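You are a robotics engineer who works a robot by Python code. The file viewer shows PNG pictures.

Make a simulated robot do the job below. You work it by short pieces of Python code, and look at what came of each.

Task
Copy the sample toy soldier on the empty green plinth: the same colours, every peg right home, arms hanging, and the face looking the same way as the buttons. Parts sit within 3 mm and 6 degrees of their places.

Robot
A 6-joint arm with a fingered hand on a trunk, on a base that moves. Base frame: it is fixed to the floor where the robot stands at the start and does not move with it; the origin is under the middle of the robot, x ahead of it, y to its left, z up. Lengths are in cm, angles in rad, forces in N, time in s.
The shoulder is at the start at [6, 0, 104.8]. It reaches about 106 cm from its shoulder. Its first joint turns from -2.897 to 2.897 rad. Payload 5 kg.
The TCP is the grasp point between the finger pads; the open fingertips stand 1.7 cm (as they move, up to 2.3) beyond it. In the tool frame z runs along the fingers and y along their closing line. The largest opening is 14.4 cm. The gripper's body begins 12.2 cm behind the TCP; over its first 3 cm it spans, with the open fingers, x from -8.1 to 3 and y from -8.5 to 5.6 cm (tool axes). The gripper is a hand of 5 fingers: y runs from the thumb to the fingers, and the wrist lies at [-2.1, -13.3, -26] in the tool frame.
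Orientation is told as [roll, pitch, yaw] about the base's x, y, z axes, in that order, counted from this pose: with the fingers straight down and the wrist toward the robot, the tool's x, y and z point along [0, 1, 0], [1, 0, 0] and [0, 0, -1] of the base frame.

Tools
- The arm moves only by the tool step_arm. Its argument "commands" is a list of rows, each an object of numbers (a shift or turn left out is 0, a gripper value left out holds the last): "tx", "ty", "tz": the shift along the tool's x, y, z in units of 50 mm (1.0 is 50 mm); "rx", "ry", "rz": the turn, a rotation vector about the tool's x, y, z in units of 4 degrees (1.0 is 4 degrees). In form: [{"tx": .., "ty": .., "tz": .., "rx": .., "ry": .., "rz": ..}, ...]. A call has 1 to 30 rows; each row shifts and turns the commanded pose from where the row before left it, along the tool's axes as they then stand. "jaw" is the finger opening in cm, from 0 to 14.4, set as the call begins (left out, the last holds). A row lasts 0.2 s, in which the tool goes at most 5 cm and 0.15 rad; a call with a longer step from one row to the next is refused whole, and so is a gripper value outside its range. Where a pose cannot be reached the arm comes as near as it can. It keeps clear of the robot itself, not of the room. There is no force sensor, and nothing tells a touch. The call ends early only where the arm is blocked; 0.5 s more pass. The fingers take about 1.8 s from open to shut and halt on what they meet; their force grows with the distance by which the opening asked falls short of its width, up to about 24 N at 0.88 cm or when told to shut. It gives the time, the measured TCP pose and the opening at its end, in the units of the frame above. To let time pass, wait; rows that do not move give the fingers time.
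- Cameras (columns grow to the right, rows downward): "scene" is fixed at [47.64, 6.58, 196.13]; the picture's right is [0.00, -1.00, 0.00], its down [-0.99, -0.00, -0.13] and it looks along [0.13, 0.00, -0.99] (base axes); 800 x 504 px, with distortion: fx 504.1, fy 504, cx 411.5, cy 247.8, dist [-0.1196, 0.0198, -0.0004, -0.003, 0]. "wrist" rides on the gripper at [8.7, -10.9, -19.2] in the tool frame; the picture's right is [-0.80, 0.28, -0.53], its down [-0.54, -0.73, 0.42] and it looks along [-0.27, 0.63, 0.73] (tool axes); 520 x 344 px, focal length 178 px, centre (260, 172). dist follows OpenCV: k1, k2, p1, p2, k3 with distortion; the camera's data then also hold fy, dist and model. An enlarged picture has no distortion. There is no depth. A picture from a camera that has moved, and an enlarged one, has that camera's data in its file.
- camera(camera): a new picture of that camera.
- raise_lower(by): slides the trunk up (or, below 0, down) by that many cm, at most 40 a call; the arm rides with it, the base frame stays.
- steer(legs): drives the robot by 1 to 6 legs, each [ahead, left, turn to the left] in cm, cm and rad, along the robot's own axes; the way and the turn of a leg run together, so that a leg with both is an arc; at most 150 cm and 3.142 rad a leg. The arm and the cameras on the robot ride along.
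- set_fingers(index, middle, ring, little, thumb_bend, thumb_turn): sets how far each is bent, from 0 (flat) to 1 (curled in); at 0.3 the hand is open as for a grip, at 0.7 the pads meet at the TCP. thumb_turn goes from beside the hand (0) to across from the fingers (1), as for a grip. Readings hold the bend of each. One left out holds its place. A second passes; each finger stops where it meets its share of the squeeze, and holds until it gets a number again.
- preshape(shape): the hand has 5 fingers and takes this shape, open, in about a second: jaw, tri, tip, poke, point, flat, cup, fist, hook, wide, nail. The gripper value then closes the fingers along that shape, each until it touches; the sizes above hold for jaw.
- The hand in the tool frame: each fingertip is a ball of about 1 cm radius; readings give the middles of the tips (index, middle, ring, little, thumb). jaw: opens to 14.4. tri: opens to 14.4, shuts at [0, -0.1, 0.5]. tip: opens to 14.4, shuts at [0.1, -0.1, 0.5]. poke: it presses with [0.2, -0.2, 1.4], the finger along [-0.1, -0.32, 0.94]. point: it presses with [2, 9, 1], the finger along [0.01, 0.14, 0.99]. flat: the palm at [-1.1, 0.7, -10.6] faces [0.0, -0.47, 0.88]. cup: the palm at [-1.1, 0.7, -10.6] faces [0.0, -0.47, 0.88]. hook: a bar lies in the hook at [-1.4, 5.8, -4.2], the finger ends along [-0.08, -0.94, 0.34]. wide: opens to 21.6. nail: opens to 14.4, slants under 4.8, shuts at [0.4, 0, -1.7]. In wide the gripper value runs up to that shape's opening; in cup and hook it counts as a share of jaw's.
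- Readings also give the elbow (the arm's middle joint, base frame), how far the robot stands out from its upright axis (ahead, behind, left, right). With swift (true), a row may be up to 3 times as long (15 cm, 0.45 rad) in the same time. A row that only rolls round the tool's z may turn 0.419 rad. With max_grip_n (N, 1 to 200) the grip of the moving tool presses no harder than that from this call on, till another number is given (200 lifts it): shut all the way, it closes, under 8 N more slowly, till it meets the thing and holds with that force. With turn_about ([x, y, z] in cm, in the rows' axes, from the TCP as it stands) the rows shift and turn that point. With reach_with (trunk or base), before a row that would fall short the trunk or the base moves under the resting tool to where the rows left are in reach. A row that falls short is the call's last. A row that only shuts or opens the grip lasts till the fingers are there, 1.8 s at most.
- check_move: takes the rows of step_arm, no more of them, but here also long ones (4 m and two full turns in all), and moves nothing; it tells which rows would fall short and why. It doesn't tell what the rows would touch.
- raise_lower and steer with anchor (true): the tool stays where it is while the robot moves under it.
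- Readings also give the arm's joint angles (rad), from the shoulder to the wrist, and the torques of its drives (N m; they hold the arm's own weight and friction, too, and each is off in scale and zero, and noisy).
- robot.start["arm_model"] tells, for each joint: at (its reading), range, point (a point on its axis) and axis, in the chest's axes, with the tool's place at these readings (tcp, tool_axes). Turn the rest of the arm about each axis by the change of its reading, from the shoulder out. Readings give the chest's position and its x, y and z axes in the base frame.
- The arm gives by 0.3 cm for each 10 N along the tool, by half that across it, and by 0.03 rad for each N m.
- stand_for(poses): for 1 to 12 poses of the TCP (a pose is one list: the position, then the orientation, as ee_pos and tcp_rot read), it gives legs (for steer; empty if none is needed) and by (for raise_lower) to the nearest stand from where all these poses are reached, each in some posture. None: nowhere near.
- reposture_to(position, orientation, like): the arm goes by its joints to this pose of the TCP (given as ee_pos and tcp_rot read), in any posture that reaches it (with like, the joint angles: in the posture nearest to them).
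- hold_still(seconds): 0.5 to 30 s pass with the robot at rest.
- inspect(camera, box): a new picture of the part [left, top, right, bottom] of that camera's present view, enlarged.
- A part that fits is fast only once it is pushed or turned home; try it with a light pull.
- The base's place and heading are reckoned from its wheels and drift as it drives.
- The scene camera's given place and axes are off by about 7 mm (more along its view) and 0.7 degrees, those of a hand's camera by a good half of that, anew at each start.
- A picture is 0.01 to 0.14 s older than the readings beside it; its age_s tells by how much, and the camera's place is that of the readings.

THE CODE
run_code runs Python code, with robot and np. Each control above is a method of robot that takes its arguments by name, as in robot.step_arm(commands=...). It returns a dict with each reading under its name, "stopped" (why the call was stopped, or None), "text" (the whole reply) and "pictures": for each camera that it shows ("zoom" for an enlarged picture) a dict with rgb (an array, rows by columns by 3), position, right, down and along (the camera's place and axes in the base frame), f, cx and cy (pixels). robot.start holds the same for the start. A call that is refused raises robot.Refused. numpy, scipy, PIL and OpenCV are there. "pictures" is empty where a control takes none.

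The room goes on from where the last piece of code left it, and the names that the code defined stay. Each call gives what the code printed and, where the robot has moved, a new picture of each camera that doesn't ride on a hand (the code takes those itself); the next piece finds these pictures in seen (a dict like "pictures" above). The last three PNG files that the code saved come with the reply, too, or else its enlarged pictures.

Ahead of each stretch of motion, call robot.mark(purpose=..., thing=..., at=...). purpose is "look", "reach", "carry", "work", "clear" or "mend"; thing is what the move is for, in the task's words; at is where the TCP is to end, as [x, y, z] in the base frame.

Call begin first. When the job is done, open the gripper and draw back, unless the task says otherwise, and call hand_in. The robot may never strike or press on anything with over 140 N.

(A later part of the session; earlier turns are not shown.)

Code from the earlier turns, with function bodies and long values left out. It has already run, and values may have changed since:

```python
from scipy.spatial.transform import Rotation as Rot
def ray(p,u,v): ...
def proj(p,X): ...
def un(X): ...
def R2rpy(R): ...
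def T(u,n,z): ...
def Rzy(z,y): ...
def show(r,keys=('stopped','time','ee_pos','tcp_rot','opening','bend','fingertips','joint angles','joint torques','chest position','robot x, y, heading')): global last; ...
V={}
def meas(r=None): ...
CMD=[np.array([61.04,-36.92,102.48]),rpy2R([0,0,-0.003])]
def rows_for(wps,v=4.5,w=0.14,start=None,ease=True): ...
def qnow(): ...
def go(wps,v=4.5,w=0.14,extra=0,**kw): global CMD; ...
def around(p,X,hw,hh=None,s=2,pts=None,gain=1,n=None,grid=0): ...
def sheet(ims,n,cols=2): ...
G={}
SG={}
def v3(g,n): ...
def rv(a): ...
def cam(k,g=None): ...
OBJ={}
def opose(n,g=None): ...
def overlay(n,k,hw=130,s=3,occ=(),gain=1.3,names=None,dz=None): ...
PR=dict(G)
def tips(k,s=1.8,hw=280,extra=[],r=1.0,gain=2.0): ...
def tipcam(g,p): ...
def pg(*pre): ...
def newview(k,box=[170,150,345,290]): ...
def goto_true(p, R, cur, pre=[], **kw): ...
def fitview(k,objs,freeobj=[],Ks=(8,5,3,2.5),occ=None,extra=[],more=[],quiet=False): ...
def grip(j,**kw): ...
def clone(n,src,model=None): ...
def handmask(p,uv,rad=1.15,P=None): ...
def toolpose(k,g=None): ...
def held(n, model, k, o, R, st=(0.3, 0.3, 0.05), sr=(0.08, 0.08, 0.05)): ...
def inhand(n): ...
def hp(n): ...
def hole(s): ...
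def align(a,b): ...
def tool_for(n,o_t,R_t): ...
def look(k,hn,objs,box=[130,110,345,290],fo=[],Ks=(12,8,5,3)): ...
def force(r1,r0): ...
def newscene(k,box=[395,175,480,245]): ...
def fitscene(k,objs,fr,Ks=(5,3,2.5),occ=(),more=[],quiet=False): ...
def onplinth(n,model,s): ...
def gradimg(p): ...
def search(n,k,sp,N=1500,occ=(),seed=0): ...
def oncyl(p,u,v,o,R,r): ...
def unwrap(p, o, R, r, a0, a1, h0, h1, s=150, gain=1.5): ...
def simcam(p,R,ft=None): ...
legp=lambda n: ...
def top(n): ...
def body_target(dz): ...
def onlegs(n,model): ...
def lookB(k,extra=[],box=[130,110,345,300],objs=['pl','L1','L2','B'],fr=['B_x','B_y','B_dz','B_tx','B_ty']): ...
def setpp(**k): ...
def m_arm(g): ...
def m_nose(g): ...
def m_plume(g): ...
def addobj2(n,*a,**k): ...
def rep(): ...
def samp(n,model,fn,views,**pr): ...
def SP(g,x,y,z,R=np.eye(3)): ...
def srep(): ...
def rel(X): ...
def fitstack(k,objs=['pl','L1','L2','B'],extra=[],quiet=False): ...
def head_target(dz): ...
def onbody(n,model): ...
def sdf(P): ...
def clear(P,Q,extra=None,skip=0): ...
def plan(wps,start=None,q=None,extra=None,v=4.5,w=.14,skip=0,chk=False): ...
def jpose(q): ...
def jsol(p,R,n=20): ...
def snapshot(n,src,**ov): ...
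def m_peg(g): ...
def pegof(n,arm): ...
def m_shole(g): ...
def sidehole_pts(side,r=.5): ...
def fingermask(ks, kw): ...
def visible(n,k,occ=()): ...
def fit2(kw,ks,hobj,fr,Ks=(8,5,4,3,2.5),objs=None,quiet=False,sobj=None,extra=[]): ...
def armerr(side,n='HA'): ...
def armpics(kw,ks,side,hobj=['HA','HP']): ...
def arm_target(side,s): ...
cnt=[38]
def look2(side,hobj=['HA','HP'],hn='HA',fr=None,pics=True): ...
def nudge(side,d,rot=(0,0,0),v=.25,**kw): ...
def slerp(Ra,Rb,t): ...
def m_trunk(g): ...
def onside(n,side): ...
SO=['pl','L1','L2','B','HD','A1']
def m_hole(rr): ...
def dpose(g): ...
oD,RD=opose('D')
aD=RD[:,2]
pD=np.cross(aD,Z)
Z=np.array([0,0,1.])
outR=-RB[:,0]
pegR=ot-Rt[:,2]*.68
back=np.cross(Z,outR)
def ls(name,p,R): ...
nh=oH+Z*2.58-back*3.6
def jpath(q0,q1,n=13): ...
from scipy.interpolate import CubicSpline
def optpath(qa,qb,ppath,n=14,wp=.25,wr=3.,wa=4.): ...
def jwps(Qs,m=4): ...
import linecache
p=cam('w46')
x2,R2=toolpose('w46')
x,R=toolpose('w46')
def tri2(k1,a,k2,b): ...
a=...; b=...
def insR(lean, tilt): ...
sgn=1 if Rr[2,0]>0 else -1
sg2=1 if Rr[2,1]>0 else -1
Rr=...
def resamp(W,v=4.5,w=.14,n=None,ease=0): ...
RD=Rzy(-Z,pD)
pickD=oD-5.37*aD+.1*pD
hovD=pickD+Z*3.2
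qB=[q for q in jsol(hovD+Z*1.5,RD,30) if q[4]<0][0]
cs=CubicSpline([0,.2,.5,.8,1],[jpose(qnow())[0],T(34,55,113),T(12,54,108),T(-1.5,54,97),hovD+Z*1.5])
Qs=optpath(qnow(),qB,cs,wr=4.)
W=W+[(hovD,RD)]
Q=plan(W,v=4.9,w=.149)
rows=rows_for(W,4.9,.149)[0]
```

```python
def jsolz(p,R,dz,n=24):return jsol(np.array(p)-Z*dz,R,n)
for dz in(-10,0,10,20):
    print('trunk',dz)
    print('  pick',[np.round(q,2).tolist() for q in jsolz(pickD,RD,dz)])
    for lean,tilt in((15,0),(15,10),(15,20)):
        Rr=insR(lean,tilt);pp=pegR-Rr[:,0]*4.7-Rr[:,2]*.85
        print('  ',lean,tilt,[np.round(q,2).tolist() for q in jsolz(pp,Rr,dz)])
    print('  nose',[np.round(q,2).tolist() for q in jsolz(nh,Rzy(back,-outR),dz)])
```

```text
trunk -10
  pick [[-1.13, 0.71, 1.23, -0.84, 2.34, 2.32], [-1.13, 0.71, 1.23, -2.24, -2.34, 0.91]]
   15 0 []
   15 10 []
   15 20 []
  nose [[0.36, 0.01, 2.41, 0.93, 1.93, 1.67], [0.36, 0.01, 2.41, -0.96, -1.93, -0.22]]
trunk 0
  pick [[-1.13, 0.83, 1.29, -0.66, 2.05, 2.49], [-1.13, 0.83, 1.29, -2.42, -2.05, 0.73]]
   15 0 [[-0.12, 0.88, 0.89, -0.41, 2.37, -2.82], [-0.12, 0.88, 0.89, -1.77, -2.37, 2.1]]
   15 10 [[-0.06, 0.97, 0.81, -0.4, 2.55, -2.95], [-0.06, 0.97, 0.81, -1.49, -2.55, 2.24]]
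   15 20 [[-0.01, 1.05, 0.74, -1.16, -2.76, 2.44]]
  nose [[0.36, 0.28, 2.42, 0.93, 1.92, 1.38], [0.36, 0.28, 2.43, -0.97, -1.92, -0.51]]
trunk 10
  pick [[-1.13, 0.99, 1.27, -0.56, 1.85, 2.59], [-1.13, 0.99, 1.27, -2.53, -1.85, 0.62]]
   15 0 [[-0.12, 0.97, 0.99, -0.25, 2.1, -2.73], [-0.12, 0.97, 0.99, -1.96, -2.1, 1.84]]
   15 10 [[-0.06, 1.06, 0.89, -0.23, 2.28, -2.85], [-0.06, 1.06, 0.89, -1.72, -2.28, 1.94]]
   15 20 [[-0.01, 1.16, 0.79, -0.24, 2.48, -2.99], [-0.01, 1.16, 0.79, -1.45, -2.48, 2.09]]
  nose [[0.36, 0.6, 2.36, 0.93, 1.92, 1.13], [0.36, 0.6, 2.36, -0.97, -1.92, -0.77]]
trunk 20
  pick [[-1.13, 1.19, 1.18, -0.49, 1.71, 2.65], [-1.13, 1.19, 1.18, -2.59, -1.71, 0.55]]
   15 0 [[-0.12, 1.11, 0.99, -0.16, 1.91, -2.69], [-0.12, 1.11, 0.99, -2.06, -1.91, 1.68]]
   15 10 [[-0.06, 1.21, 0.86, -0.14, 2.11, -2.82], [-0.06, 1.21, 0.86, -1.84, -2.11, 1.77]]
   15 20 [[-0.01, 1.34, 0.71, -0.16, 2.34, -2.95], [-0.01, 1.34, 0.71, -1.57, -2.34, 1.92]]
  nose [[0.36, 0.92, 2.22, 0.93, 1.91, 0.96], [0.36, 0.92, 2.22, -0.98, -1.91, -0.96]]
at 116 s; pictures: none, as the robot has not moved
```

```python
r=robot.preshape(shape='tri');show(r,keys=('time','opening'))
Wall=W;Qall=Q[:,:6].copy()
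r=go(Wall[:14],v=4.9,w=.149,jaw=2.7)
pm,Rm=Wall[23];qm=Qall[23];print(un(pm),qm)
jpath(qnow(),qm,7)
like=[float(qm[0]),float(qm[1]),0.,*map(float,qm[2:])]
try:
    r=robot.reposture_to(position=[float(v) for v in pm],orientation=[float(v) for v in R2rpy(Rm)],like=like);show(r);print(r['text'][:300])
    CMD=[pm.copy(),Rm.copy()]
    W2=Wall[24:]
    plan(W2,v=4.9,w=.149,chk=True)
except robot.Refused as e:print('refused',e)
```

```text
time 117.1
opening 13.64
stopped None
time 121.3
ee_pos [53.05, 16.6, 109.29]
tcp_rot [-0.459, -0.098, 1.262]
opening 2.76
joint angles [-0.791, -0.503, 0.0, 2.3, -0.166, 0.56, -0.737]
joint torques [0.14, -8.59, 1.3, -18.67, 0.12, -2.36, 0.09]
cmd [ 53.386  16.59  109.218] meas-cmd [-0.336  0.01   0.072] [-0.     0.003  0.005] chest z 104.67
[ 0.036 54.151 99.359] [-0.829 -0.179  2.307 -1.917 -0.789  0.573]
0.0 [ 53.175  16.499 109.406] [14.63  53.719] z [ 0.452 -0.05  -0.891] cam [ 33.901   9.872 121.561]
0.17 [ 58.789  17.474 111.443] [16.822 58.979] z [ 0.656 -0.06  -0.752] cam [ 37.358  10.463 118.839]
0.33 [ 61.341  20.887 113.523] [15.313 62.965] z [ 0.795  0.025 -0.606] cam [ 39.974  11.083 116.758]
0.5 [ 60.536  25.659 113.866] [10.855 64.847] z [ 0.846  0.182 -0.501] cam [ 41.459  11.579 114.848]
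0.67 [ 56.802  29.897 111.391] [ 5.274 63.973] z [ 0.801  0.358 -0.48 ] cam [ 41.919  11.468 112.805]
0.83 [ 51.299  31.524 106.127] [ 0.947 60.203] z [ 0.679  0.48  -0.555] cam [ 41.84   10.255 110.741]
1.0 [45.703 29.044 99.259] [ 0.036 54.151] z [ 0.526  0.483 -0.7  ] cam [ 41.885   7.824 109.174]
{}
stopped None
time 125.1
ee_pos [45.57, 28.96, 99.25]
tcp_rot [-0.769, 0.221, 2.536]
opening 2.75
bend [0.63, 0.63, 0.95, 0.96, 0.63, 1.0]
fingertips [[1.21, 2.34, 0.53], [-1.22, 2.42, 0.47], [-3.45, -1.02, -7.9], [-5.18, -1.21, -8.81], [-0.02, -2.5, 0.38]]
joint angles [-0.827, -0.183, 0.0, 2.309, -1.922, -0.792, 0.578]
joint torques [0.03, -14.7, 1.9, -16.2, 1.83, 0.39, 0.14]
chest position [14.11, -14.79, 104.67]
robot x, y, heading [13.82, -14.75, -0.005]
time: 125.1
ee_pos: [45.57, 28.96, 99.25]
tcp_rot: [-0.769, 0.221, 2.536]
opening: 2.75
shape: tri
bend: [0.63, 0.63, 0.95, 0.96, 0.63, 1.0]
fingertips: [[1.21, 2.34, 0.53], [-1.22, 2.42, 0.47], [-3.45, -1.02, -7.9], [-5.18, -1.21, -8.81], [-0.02, -2.5, 0.38]]
joint angles: [-0.827, -0.183, 0.0, 2.3
rows 13 max err 0.00 max dq 0.12 min|q5| 0.91 end [-1.132  0.787  1.276 -2.375 -2.138  0.779]
{'table': (3.3, 12, 2), 'board': (2.6, 12, 2)}
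every row is in reach
fingertips at the last pose, as now bent (base frame): [[43.7, 29.3, 84.5], [41.6, 30.4, 84.5], [41.1, 34.4, 92.9], [39.7, 35.4, 93.8], [44.9, 34.1, 84.6]]
at 125 s; pictures: scene
```

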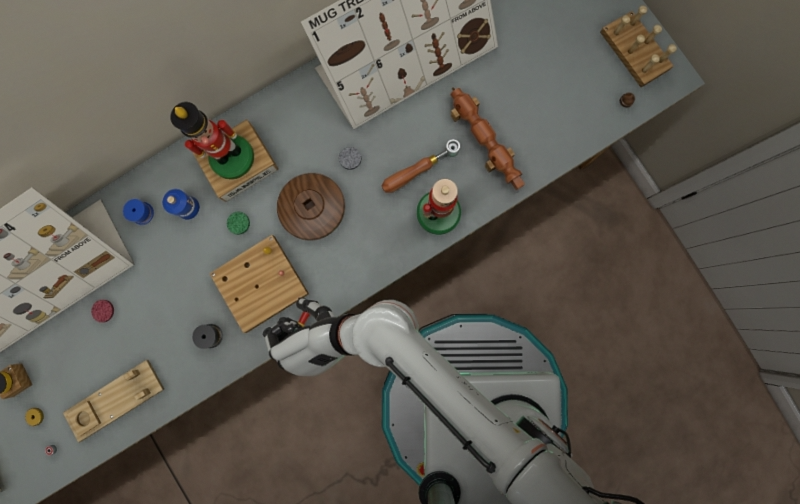

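```python
newview('w47',[60,60,400,344]);newscene('s11',[400,160,480,240])
r=go(W2,v=4.9,w=.149)
newview('w48',[40,60,380,344]);cnt[0]=49
print(OBJ['D'].keys(),[k for k in G if k.startswith('D_')])
sheet([overlay('D','w47',450,1.0,names=['D','DP','hoA','nose','hat'],occ=['D'],gain=1.3),overlay('D','w48',450,1.0,names=['D','DP'],occ=['D'],gain=1.3)],'a.png',2)
```

```text
stopped None
time 128.3
ee_pos [43.82, 31.89, 84.84]
tcp_rot [0.003, -0.003, -2.058]
opening 2.75
joint angles [-1.131, 0.782, 0.0, 1.285, -2.381, -2.131, 0.775]
joint torques [-0.39, -33.09, 1.6, -13.25, -0.03, -1.5, 0.03]
cmd [43.762 31.917 84.966] meas-cmd [ 0.058 -0.027 -0.126] [-0.004 -0.001 -0.001] chest z 104.8
dict_keys(['m', 'pose', 'views']) ['D_x', 'D_y', 'D_dz', 'D_a', 'D_r']
at 128 s; pictures: scene, a.png
```

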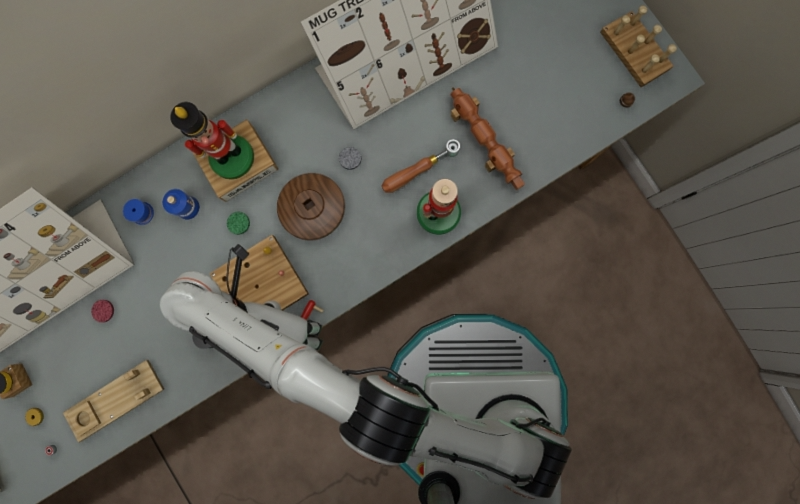

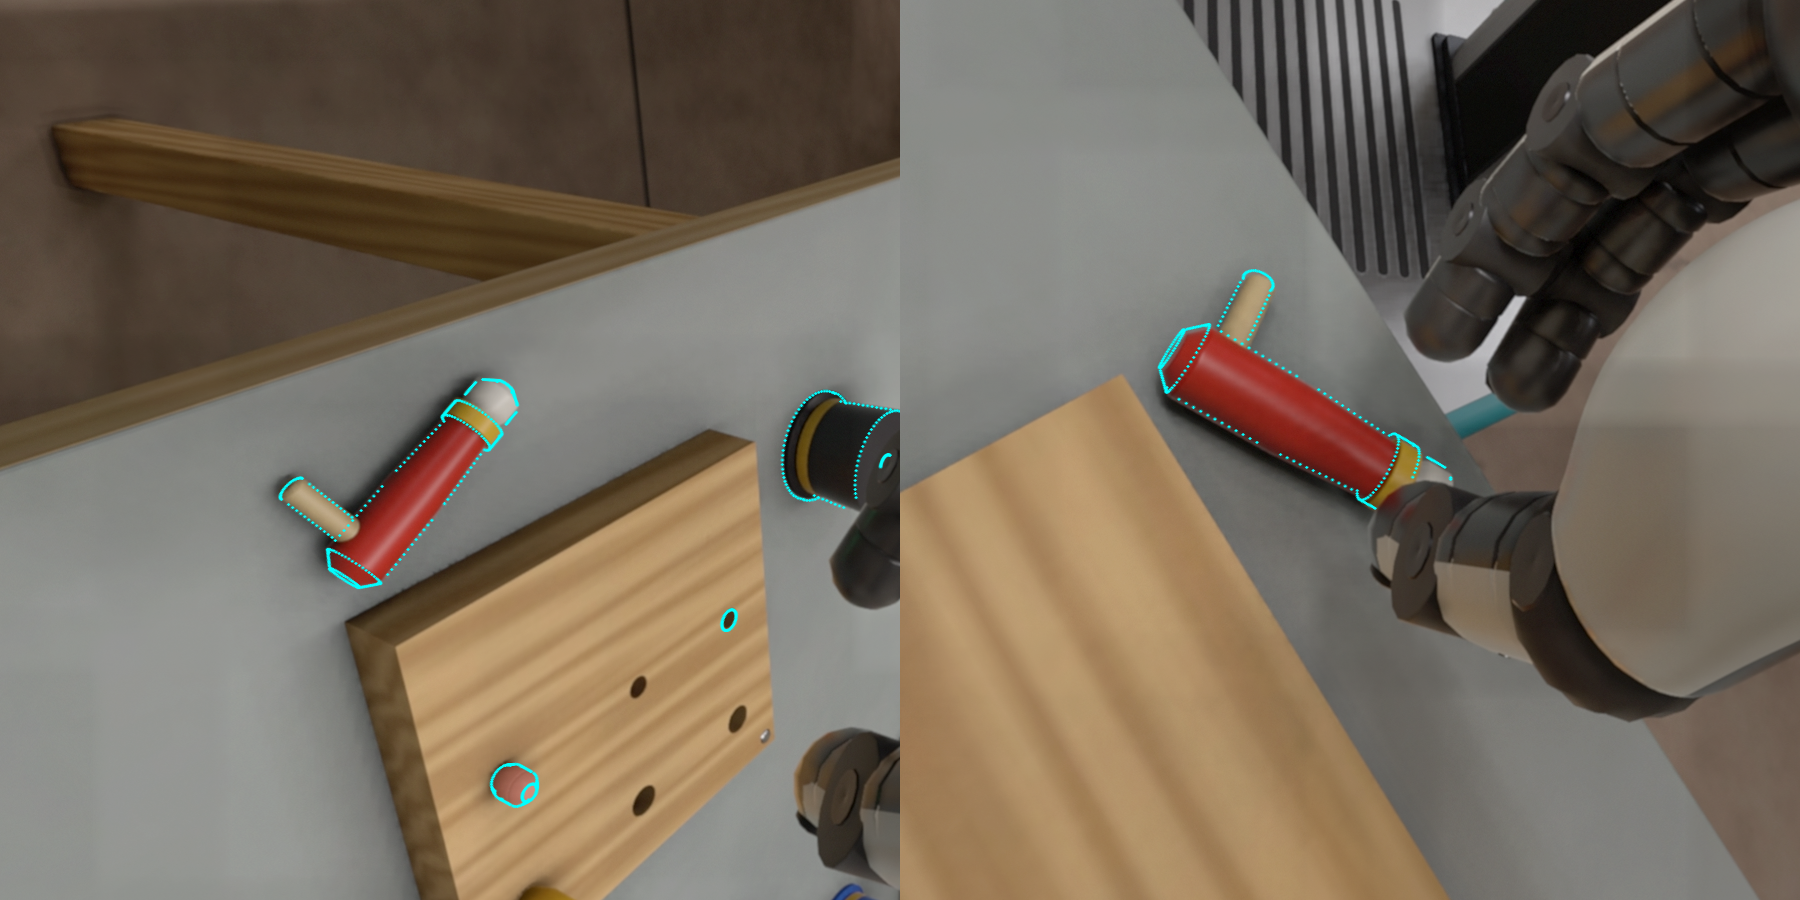

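```python
fitview('w47',['D','DP','hoA','hoR','hoL','nose','plume','hat'],['D_x','D_y','D_a','D_r'],Ks=(8,5,3,2.5),more=[('D','s9'),('DP','s9')],occ=['D','hat'])
fitview('w48',['D','DP'],Ks=(8,5,3,2.5),occ=['D'])
oD,RDo=opose('D');aD=RDo[:,2];pD=np.cross(aD,Z);pD*=np.sign(pD@RDo[:,0])
x,R=toolpose('w48');print('tool',x,R2rpy(R),last['ee_pos']);print('cuff in tool',R.T@(oD-5.37*aD-x),R.T@aD,last['fingertips'])
sheet([overlay('D','w48',300,2.5,names=['D','DP'],occ=['D'],gain=1.3)],'a.png',1)
```

```text
[(('D', 'w47'), 301, 0.25), (('DP', 'w47'), 47, 0.29), (('hoA', 'w47'), 48, 0.64), (('hoR', 'w47'), 48, 0.44), (('hoL', 'w47'), 48, 0.44), (('nose', 'w47'), 174, 0.43), (('plume', 'w47'), 166, 0.64), (('hat', 'w47'), 107, 0.58), (('D', 's9'), 312, 0.38), (('DP', 's9'), 72, 0.45)]
{'w47_t0': (0.065, 0.013), 'w47_t1': (0.095, 0.011), 'w47_t2': (-0.08, 0.015), 'w47_r0': (0.0, 0.001), 'w47_r1': (0.0, 0.001), 'w47_r2': (-0.0, 0.0), 'D_x': (48.557, 0.004), 'D_y': (29.492, 0.005), 'D_a': (-0.486, 0.001), 'D_r': (0.175, 0.007)}
[(('D', 'w48'), 224, 0.36), (('DP', 'w48'), 51, 0.29)]
{'w48_t0': (0.047, 0.012), 'w48_t1': (-0.123, 0.011), 'w48_t2': (-0.019, 0.023), 'w48_r0': (0.001, 0.002), 'w48_r1': (0.001, 0.002), 'w48_r2': (0.0, 0.001)}
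tool [43.627 31.854 84.877] [ 0.002  0.    -2.056] [43.82, 31.89, 84.84]
cuff in tool [ 0.087 -0.212  3.882] [1.    0.001 0.002] [[1.21, 2.34, 0.53], [-1.22, 2.42, 0.47], [-3.45, -1.02, -7.9], [-5.18, -1.21, -8.81], [-0.02, -2.5, 0.38]]
at 128 s; pictures: a.png
```

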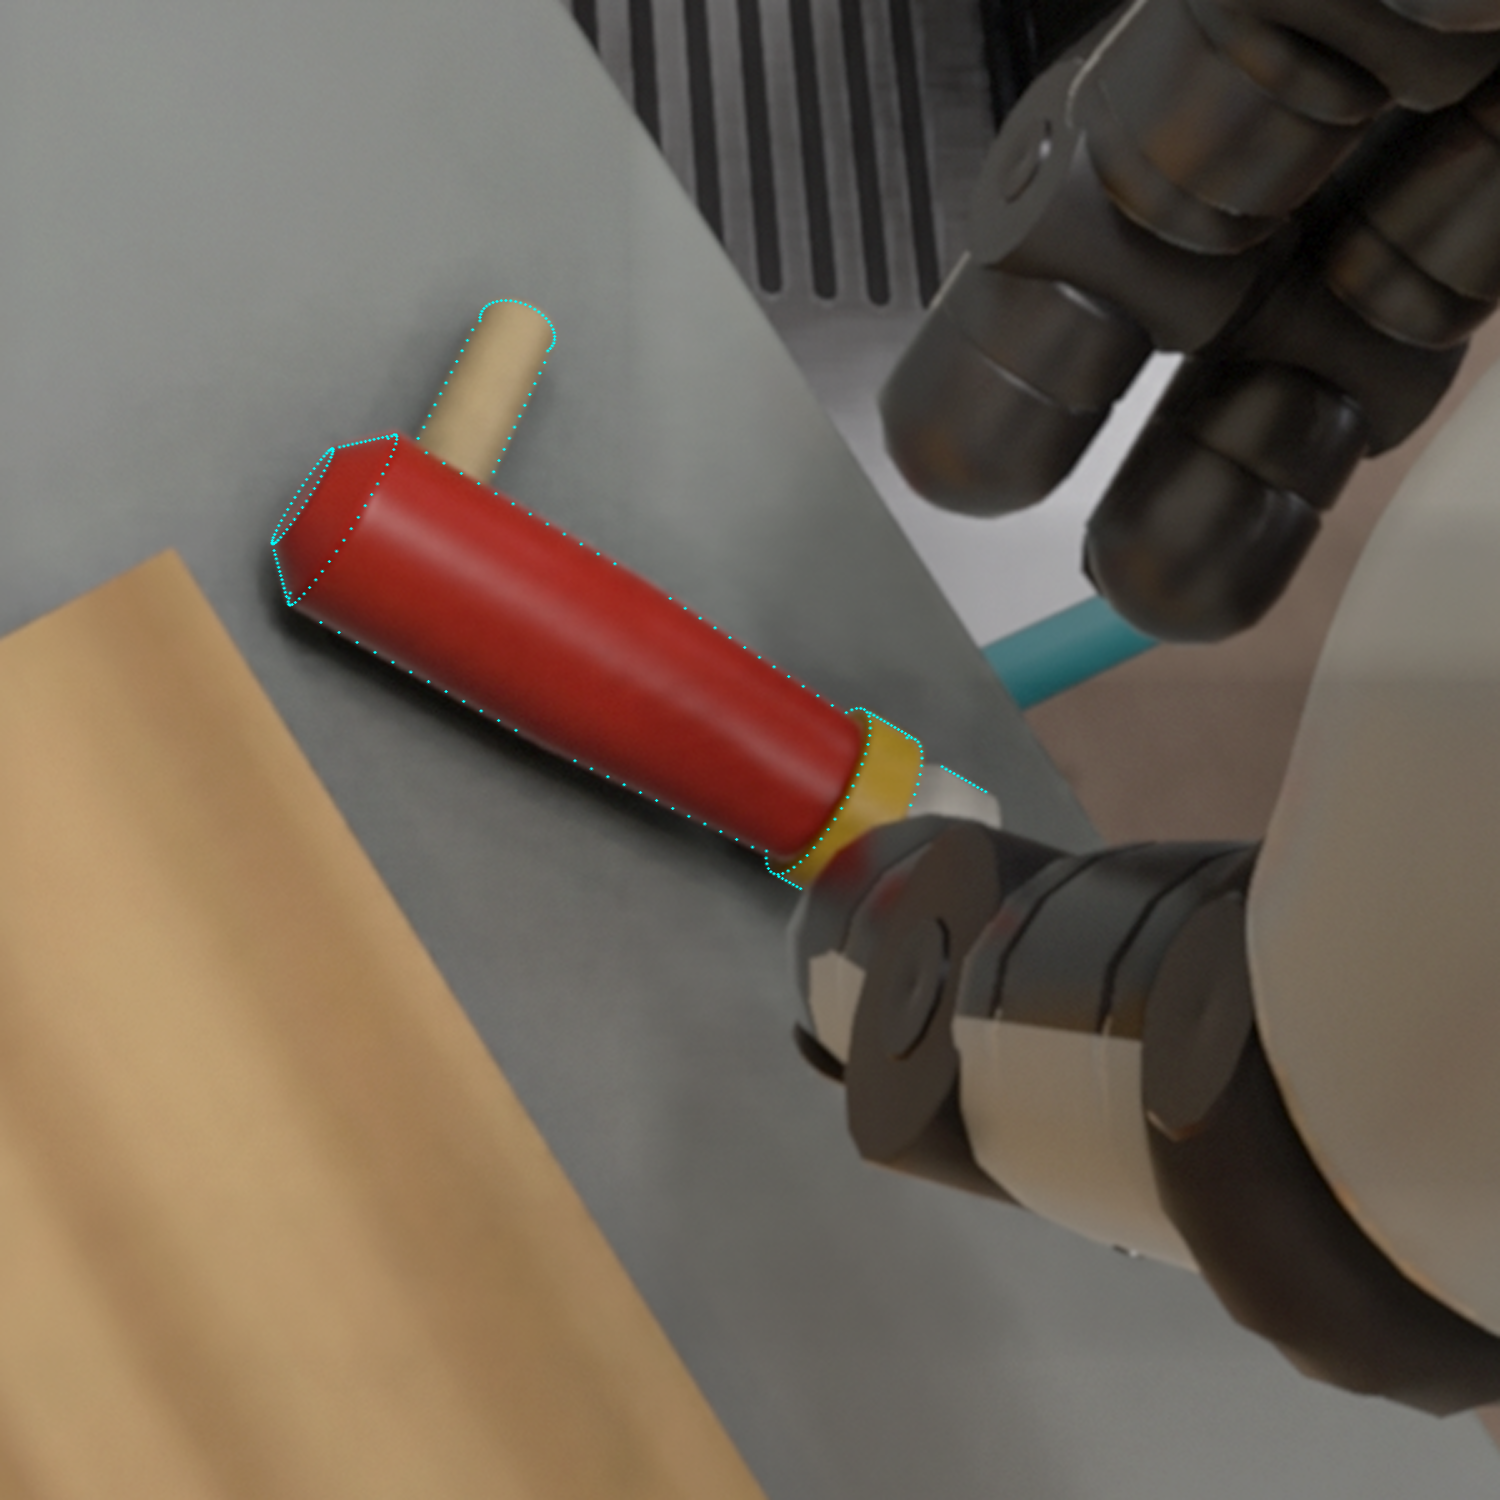

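```python
RD=Rzy(-Z,pD);cD=oD-5.38*aD
pk=cD-RD@np.array([.13,-.15,.70]);print(pk)
r=goto_true(pk,RD,toolpose('w48'),pre=[(pk+Z*1.8,RD),(pk+Z*.5,RD)],v=1.0)
print(r['fingertips'],force(r,V['w48']['read']))
newview('w49',[60,90,345,344])
for i in range(3):G[f'w49_t{i}']=G[f'w48_t{i}']
fitview('w49',['D','DP'],Ks=(10,7,5,3,2.5),occ=['D'])
x,R=toolpose('w49');print('tool',x,R2rpy(R));print('cuff in tool',R.T@(cD-x),R.T@aD)
sheet([overlay('D','w49',350,2,names=['D','DP'],occ=['D'],gain=1.4,dz=-4)],'a.png',1)
```

```text
[43.614 31.932 81.696]
stopped None
time 129.5
ee_pos [43.75, 31.95, 81.74]
tcp_rot [0.003, -0.003, -2.058]
opening 2.77
joint angles [-1.133, 0.824, 0.0, 1.293, -2.424, -2.053, 0.731]
joint torques [-0.4, -32.65, 1.32, -11.61, -0.1, -1.42, -0.03]
cmd [43.75  31.994 81.784] meas-cmd [ 0.    -0.044 -0.044] [-0.005 -0.003  0.   ] chest z 104.81
[[1.21, 2.34, 0.53], [-1.22, 2.42, 0.47], [-3.45, -1.02, -7.9], [-5.18, -1.21, -8.81], [-0.02, -2.5, 0.38]] [ 1.48   2.643 -0.031]
[(('D', 'w49'), 287, 0.38), (('DP', 'w49'), 49, 0.29)]
{'w49_t0': (-0.072, 0.007), 'w49_t1': (-0.166, 0.006), 'w49_t2': (0.07, 0.013), 'w49_r0': (0.001, 0.002), 'w49_r1': (0.0, 0.002), 'w49_r2': (0.001, 0.001)}
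tool [43.556 31.964 81.776] [ 0.003  0.001 -2.057]
cuff in tool [ 0.194 -0.148  0.781] [ 1.    -0.     0.003]
at 129 s; pictures: scene, a.png
```

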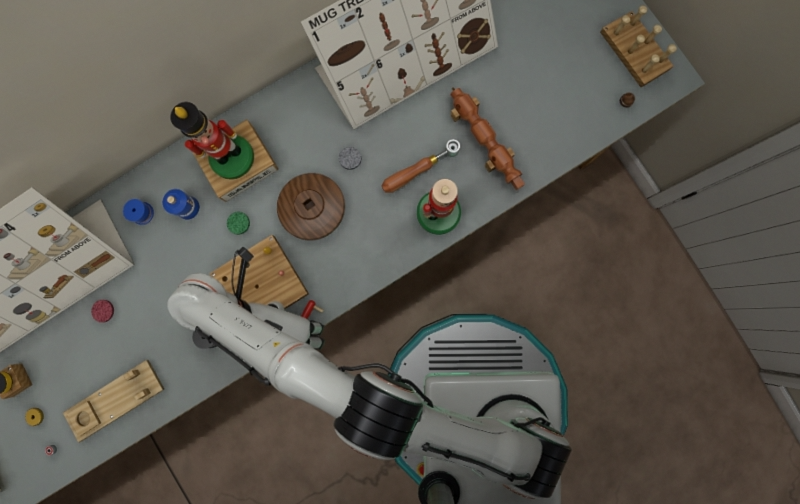

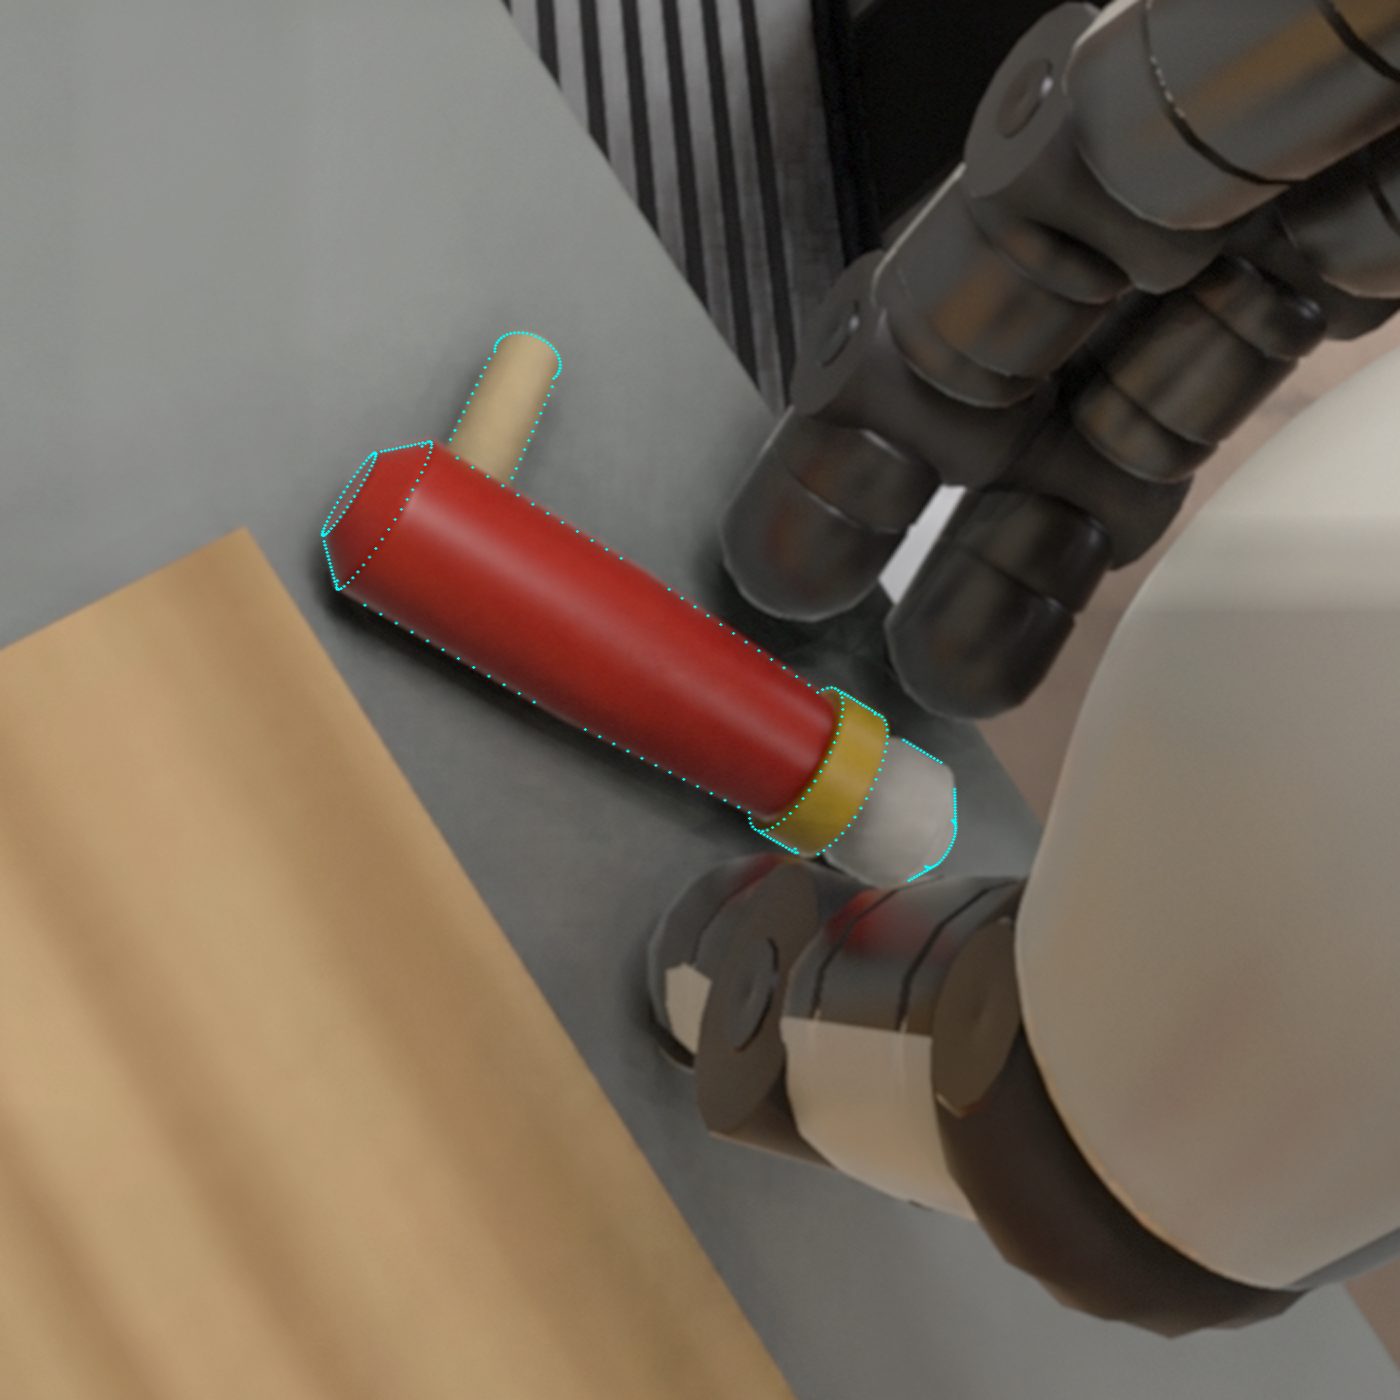

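```python
c0=CMD[0].copy();Rc=CMD[1].copy()
r=go([(c0+aD*.04-Z*.17,Rc)],v=.3);print(r['fingertips'],force(r,V['w49']['read']))
r=grip(0,max_grip_n=6);print(force(r,V['w49']['read']))
newview('w50',[60,90,345,344])
for i in range(3):G[f'w50_t{i}']=G[f'w49_t{i}']
x,R=toolpose('w50');print(x)
sheet([overlay('D','w50',350,2,names=['D','DP'],occ=['D'],gain=1.4,dz=-4)],'a.png',1)
```

```text
stopped None
time 129.8
ee_pos [43.77, 31.97, 81.72]
tcp_rot [0.001, 0.001, -2.059]
opening 2.78
joint angles [-1.133, 0.824, 0.0, 1.295, -2.428, -2.049, 0.728]
joint torques [0.46, -31.88, 1.55, -11.14, -0.2, -1.2, -0.06]
cmd [43.785 31.976 81.614] meas-cmd [-0.015 -0.006  0.106] [-0.    -0.003 -0.001] chest z 104.81
[[1.21, 2.34, 0.53], [-1.22, 2.42, 0.47], [-3.45, -1.02, -7.9], [-5.18, -1.21, -8.81], [-0.02, -2.5, 0.38]] [-1.203  0.42   1.718]
stopped None
time 131.3
ee_pos [43.77, 31.96, 81.69]
tcp_rot [0.003, 0.003, -2.059]
opening 1.34
bend [0.67, 0.68, 0.98, 0.99, 0.65, 1.0]
fingertips [[1.15, 1.54, 0.5], [-1.21, 1.39, 0.59], [-3.47, -0.93, -8.43], [-5.08, -1.01, -9.3], [0.0, -1.94, 0.37]]
joint torques [-0.59, -29.8, 1.26, -10.72, 0.27, -1.2, -0.08]
[ 0.19  -0.478  5.301]
[43.512 31.814 81.803]
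at 131 s; pictures: scene, a.png
```

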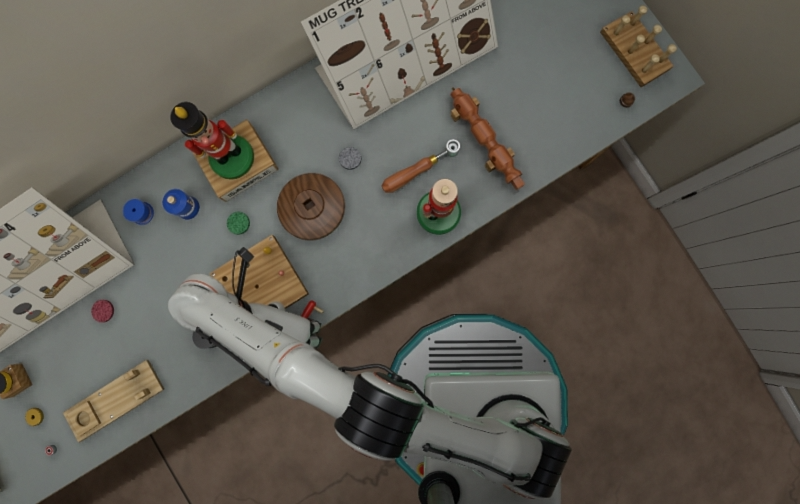

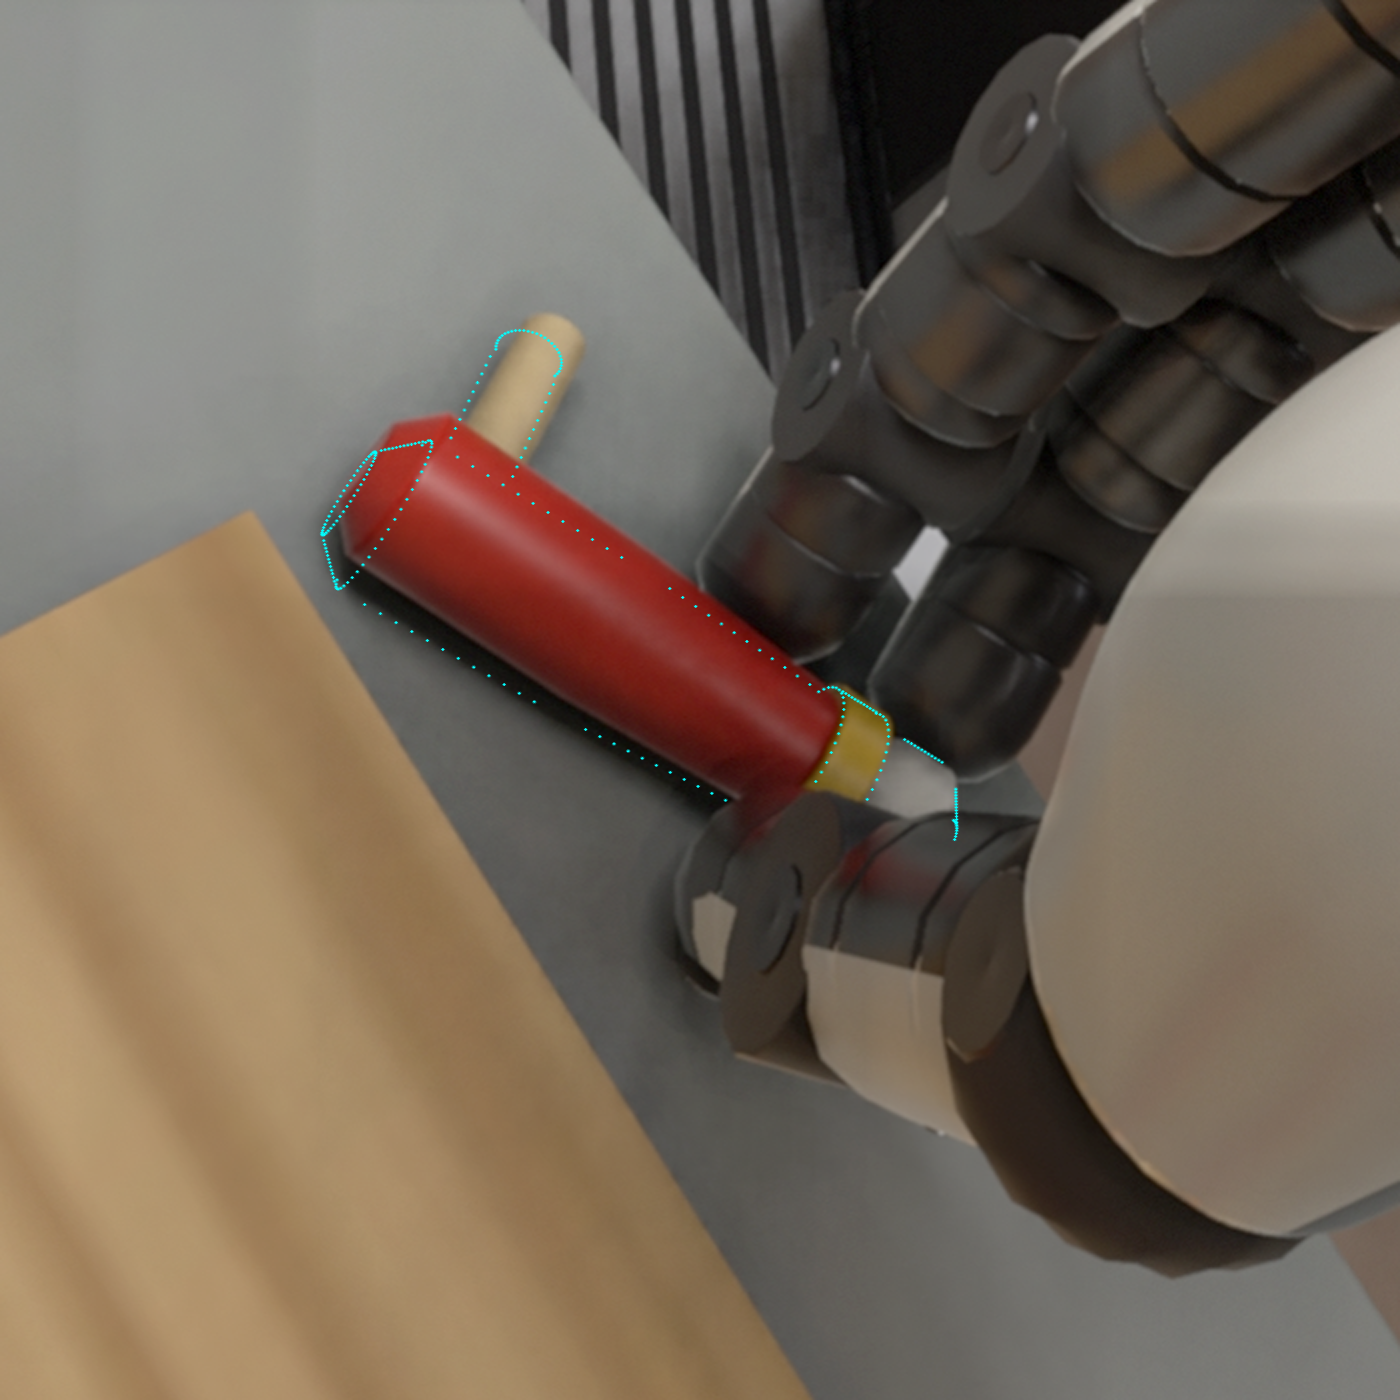

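```python
x,R=toolpose('w49');held('HA',m_arm,'w50',R.T@(oD-x)+[0,0,-.04],R.T@RDo,st=(.2,.3,.05),sr=(.15,.01,.08));pegof('HP','HA')
search('HA','w50',{'HA_t0':.15,'HA_t1':.5,'HA_r2':.1},N=900,occ=['HA'])
fitscene('w50',['HA','HP'],hp('HA'),Ks=(8,5,3,2.5),occ=['HA'])
def inrep(n='HA'):
    o,Rh=inhand(n);print('origin',o,'cuff',o-5.38*Rh[:,2],'axis',Rh[:,2],'peg',Rh[:,0],'tip',o-.68*Rh[:,2]+3.05*Rh[:,0])
inrep();h50=[G[a] for a in hp('HA')]
robot.mark(purpose='mend',thing="the soldier's second arm, carried to the right shoulder hole",at=[float(v) for v in pegR+back*4.7])
c0=CMD[0].copy();Rc=CMD[1].copy()
r=go([(c0+Z*.5,Rc),(c0+Z*3.3,Rc)],v=.8);print(r['fingertips'])
newview('w51',[60,90,345,344]);OBJ['HA']['k']='w51'
for a in hp('HA'):PR[a]=G[a]
SG['HA_r1']=.05;SG['HA_t2']=.2
fitscene('w51',['HA','HP'],hp('HA'),Ks=(8,5,3,2.5),occ=['HA']);inrep()
a=overlay('HA','w51',300,1.6,names=['HA','HP'],occ=['HA'],gain=1.4,dz=-3.5)
h51=[G[a_] for a_ in hp('HA')]
for k_,v_ in zip(hp('HA'),h50):G[k_]=v_
b=overlay('HA','w51',300,1.6,names=['HA','HP'],occ=['HA'],gain=1.4,dz=-3.5)
for k_,v_ in zip(hp('HA'),h51):G[k_]=v_
sheet([a,b],'a.png',2)
```

```text
search 2.466561203943762 [5.538 0.001 0.049]
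[(('HA', 'w50'), 220, 0.48), (('HP', 'w50'), 50, 0.19)]
{'HA_t0': (5.554, 0.005), 'HA_t1': (0.049, 0.014), 'HA_t2': (0.762, 0.023), 'HA_r0': (-0.013, 0.005), 'HA_r1': (0.002, 0.003), 'HA_r2': (0.059, 0.002)}
origin [5.554 0.049 0.762] cuff [ 0.184 -0.264  0.762] axis [ 0.998  0.058 -0.   ] peg [-0.058  0.985  0.161] tip [4.7   3.015 1.251]
stopped None
time 132.9
ee_pos [43.77, 32.12, 84.75]
tcp_rot [0.002, -0.003, -2.058]
opening 1.19
joint angles [-1.131, 0.784, 0.0, 1.283, -2.381, -2.131, 0.775]
joint torques [0.31, -33.56, 1.8, -13.03, 0.05, -1.51, 0.09]
cmd [43.785 31.976 84.914] meas-cmd [-0.015  0.144 -0.164] [-0.004 -0.002  0.   ] chest z 104.8
[[1.18, 1.57, 0.54], [-1.12, 1.39, 0.58], [-3.58, -0.68, -9.16], [-5.2, -0.78, -10.03], [-0.03, -1.84, 0.42]]
[(('HA', 'w51'), 202, 0.44), (('HP', 'w51'), 51, 0.25)]
{'HA_t0': (5.549, 0.006), 'HA_t1': (0.11, 0.016), 'HA_t2': (0.968, 0.029), 'HA_r0': (-0.015, 0.005), 'HA_r1': (-0.01, 0.003), 'HA_r2': (0.06, 0.002)}
origin [5.549 0.11  0.968] cuff [ 0.179 -0.21   0.903] axis [0.998 0.059 0.012] peg [-0.061  0.985  0.159] tip [4.686 3.075 1.443]
at 133 s; pictures: scene, a.png
```

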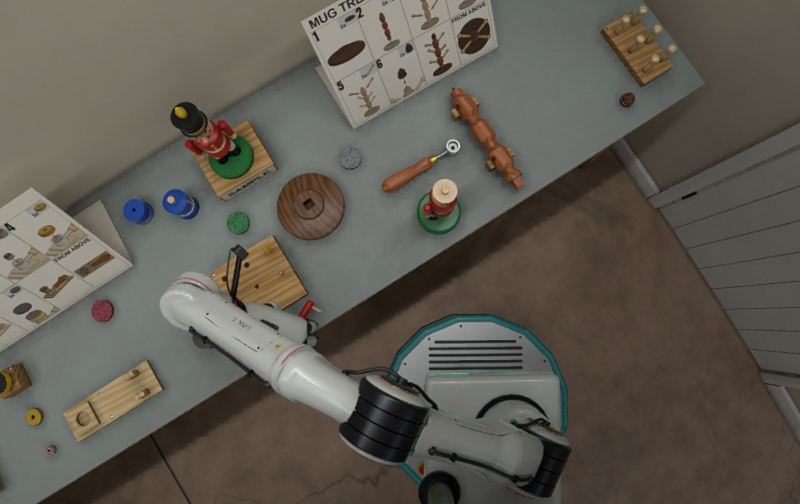

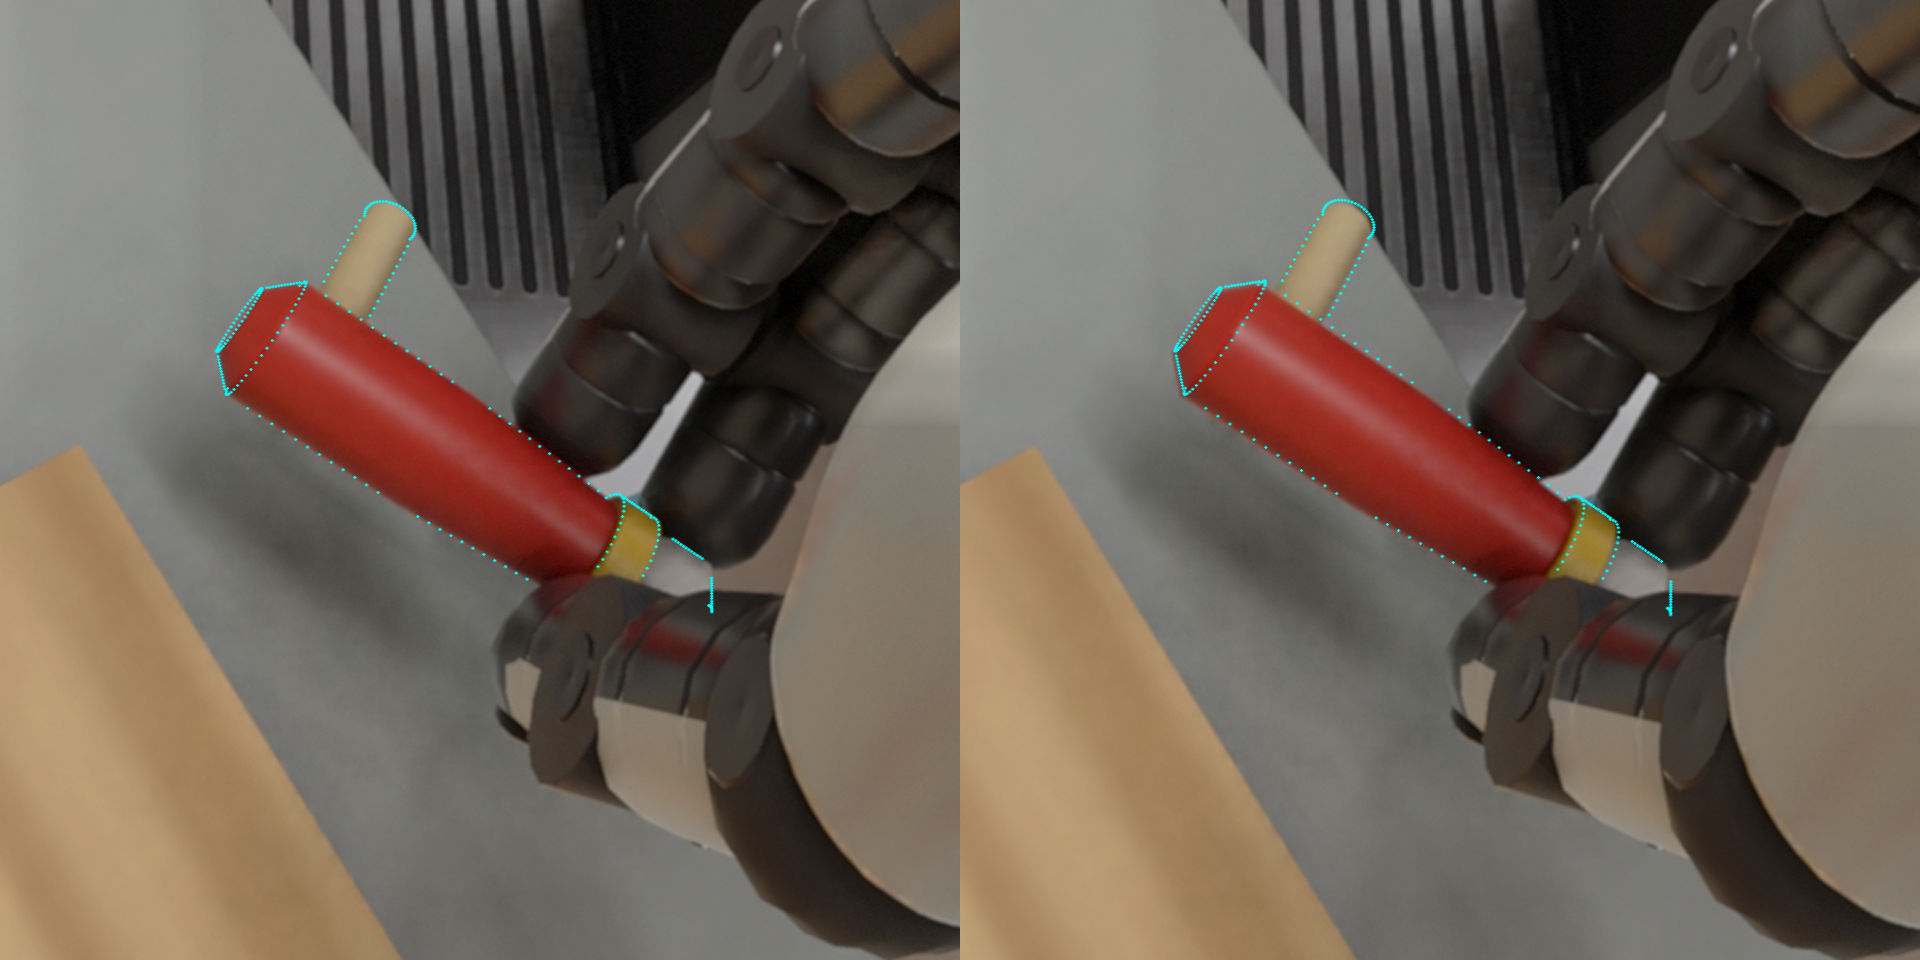

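```python
r=robot.hold_still(seconds=2);show(r,keys=('time','opening','fingertips'))
newview('w52',[60,90,345,344]);OBJ['HA']['k']='w52'
for a in hp('HA'):PR[a]=G[a]
fitscene('w52',['HA','HP'],hp('HA'),Ks=(5,3,2.5),occ=['HA']);inrep()
def patch(k,c=(1400,1200),hw=300):return V[k]['rgb'][c[1]-hw:c[1]+hw,c[0]-hw:c[0]+hw].astype(float)
x,R=toolpose('w52');c=tuple(np.round(proj(cam('w52'),x+R@[2.5,0,.8])[0]).astype(int))
d=lambda a,b:np.clip(128+3*(patch(a,c)-patch(b,c)),0,255).astype(np.uint8)
sheet([d('w51','w50'),d('w52','w51')],'a.png',2)
```

```text
time 134.9
opening 1.19
fingertips [[1.18, 1.57, 0.54], [-1.12, 1.39, 0.58], [-3.58, -0.68, -9.16], [-5.2, -0.78, -10.03], [-0.03, -1.84, 0.42]]
[(('HA', 'w52'), 204, 0.48), (('HP', 'w52'), 51, 0.21)]
{'HA_t0': (5.549, 0.006), 'HA_t1': (0.116, 0.016), 'HA_t2': (0.978, 0.029), 'HA_r0': (-0.015, 0.005), 'HA_r1': (-0.011, 0.004), 'HA_r2': (0.06, 0.002)}
origin [5.549 0.116 0.978] cuff [ 0.179 -0.207  0.907] axis [0.998 0.06  0.013] peg [-0.061  0.985  0.159] tip [4.683 3.081 1.453]
at 135 s; pictures: scene, a.png
```

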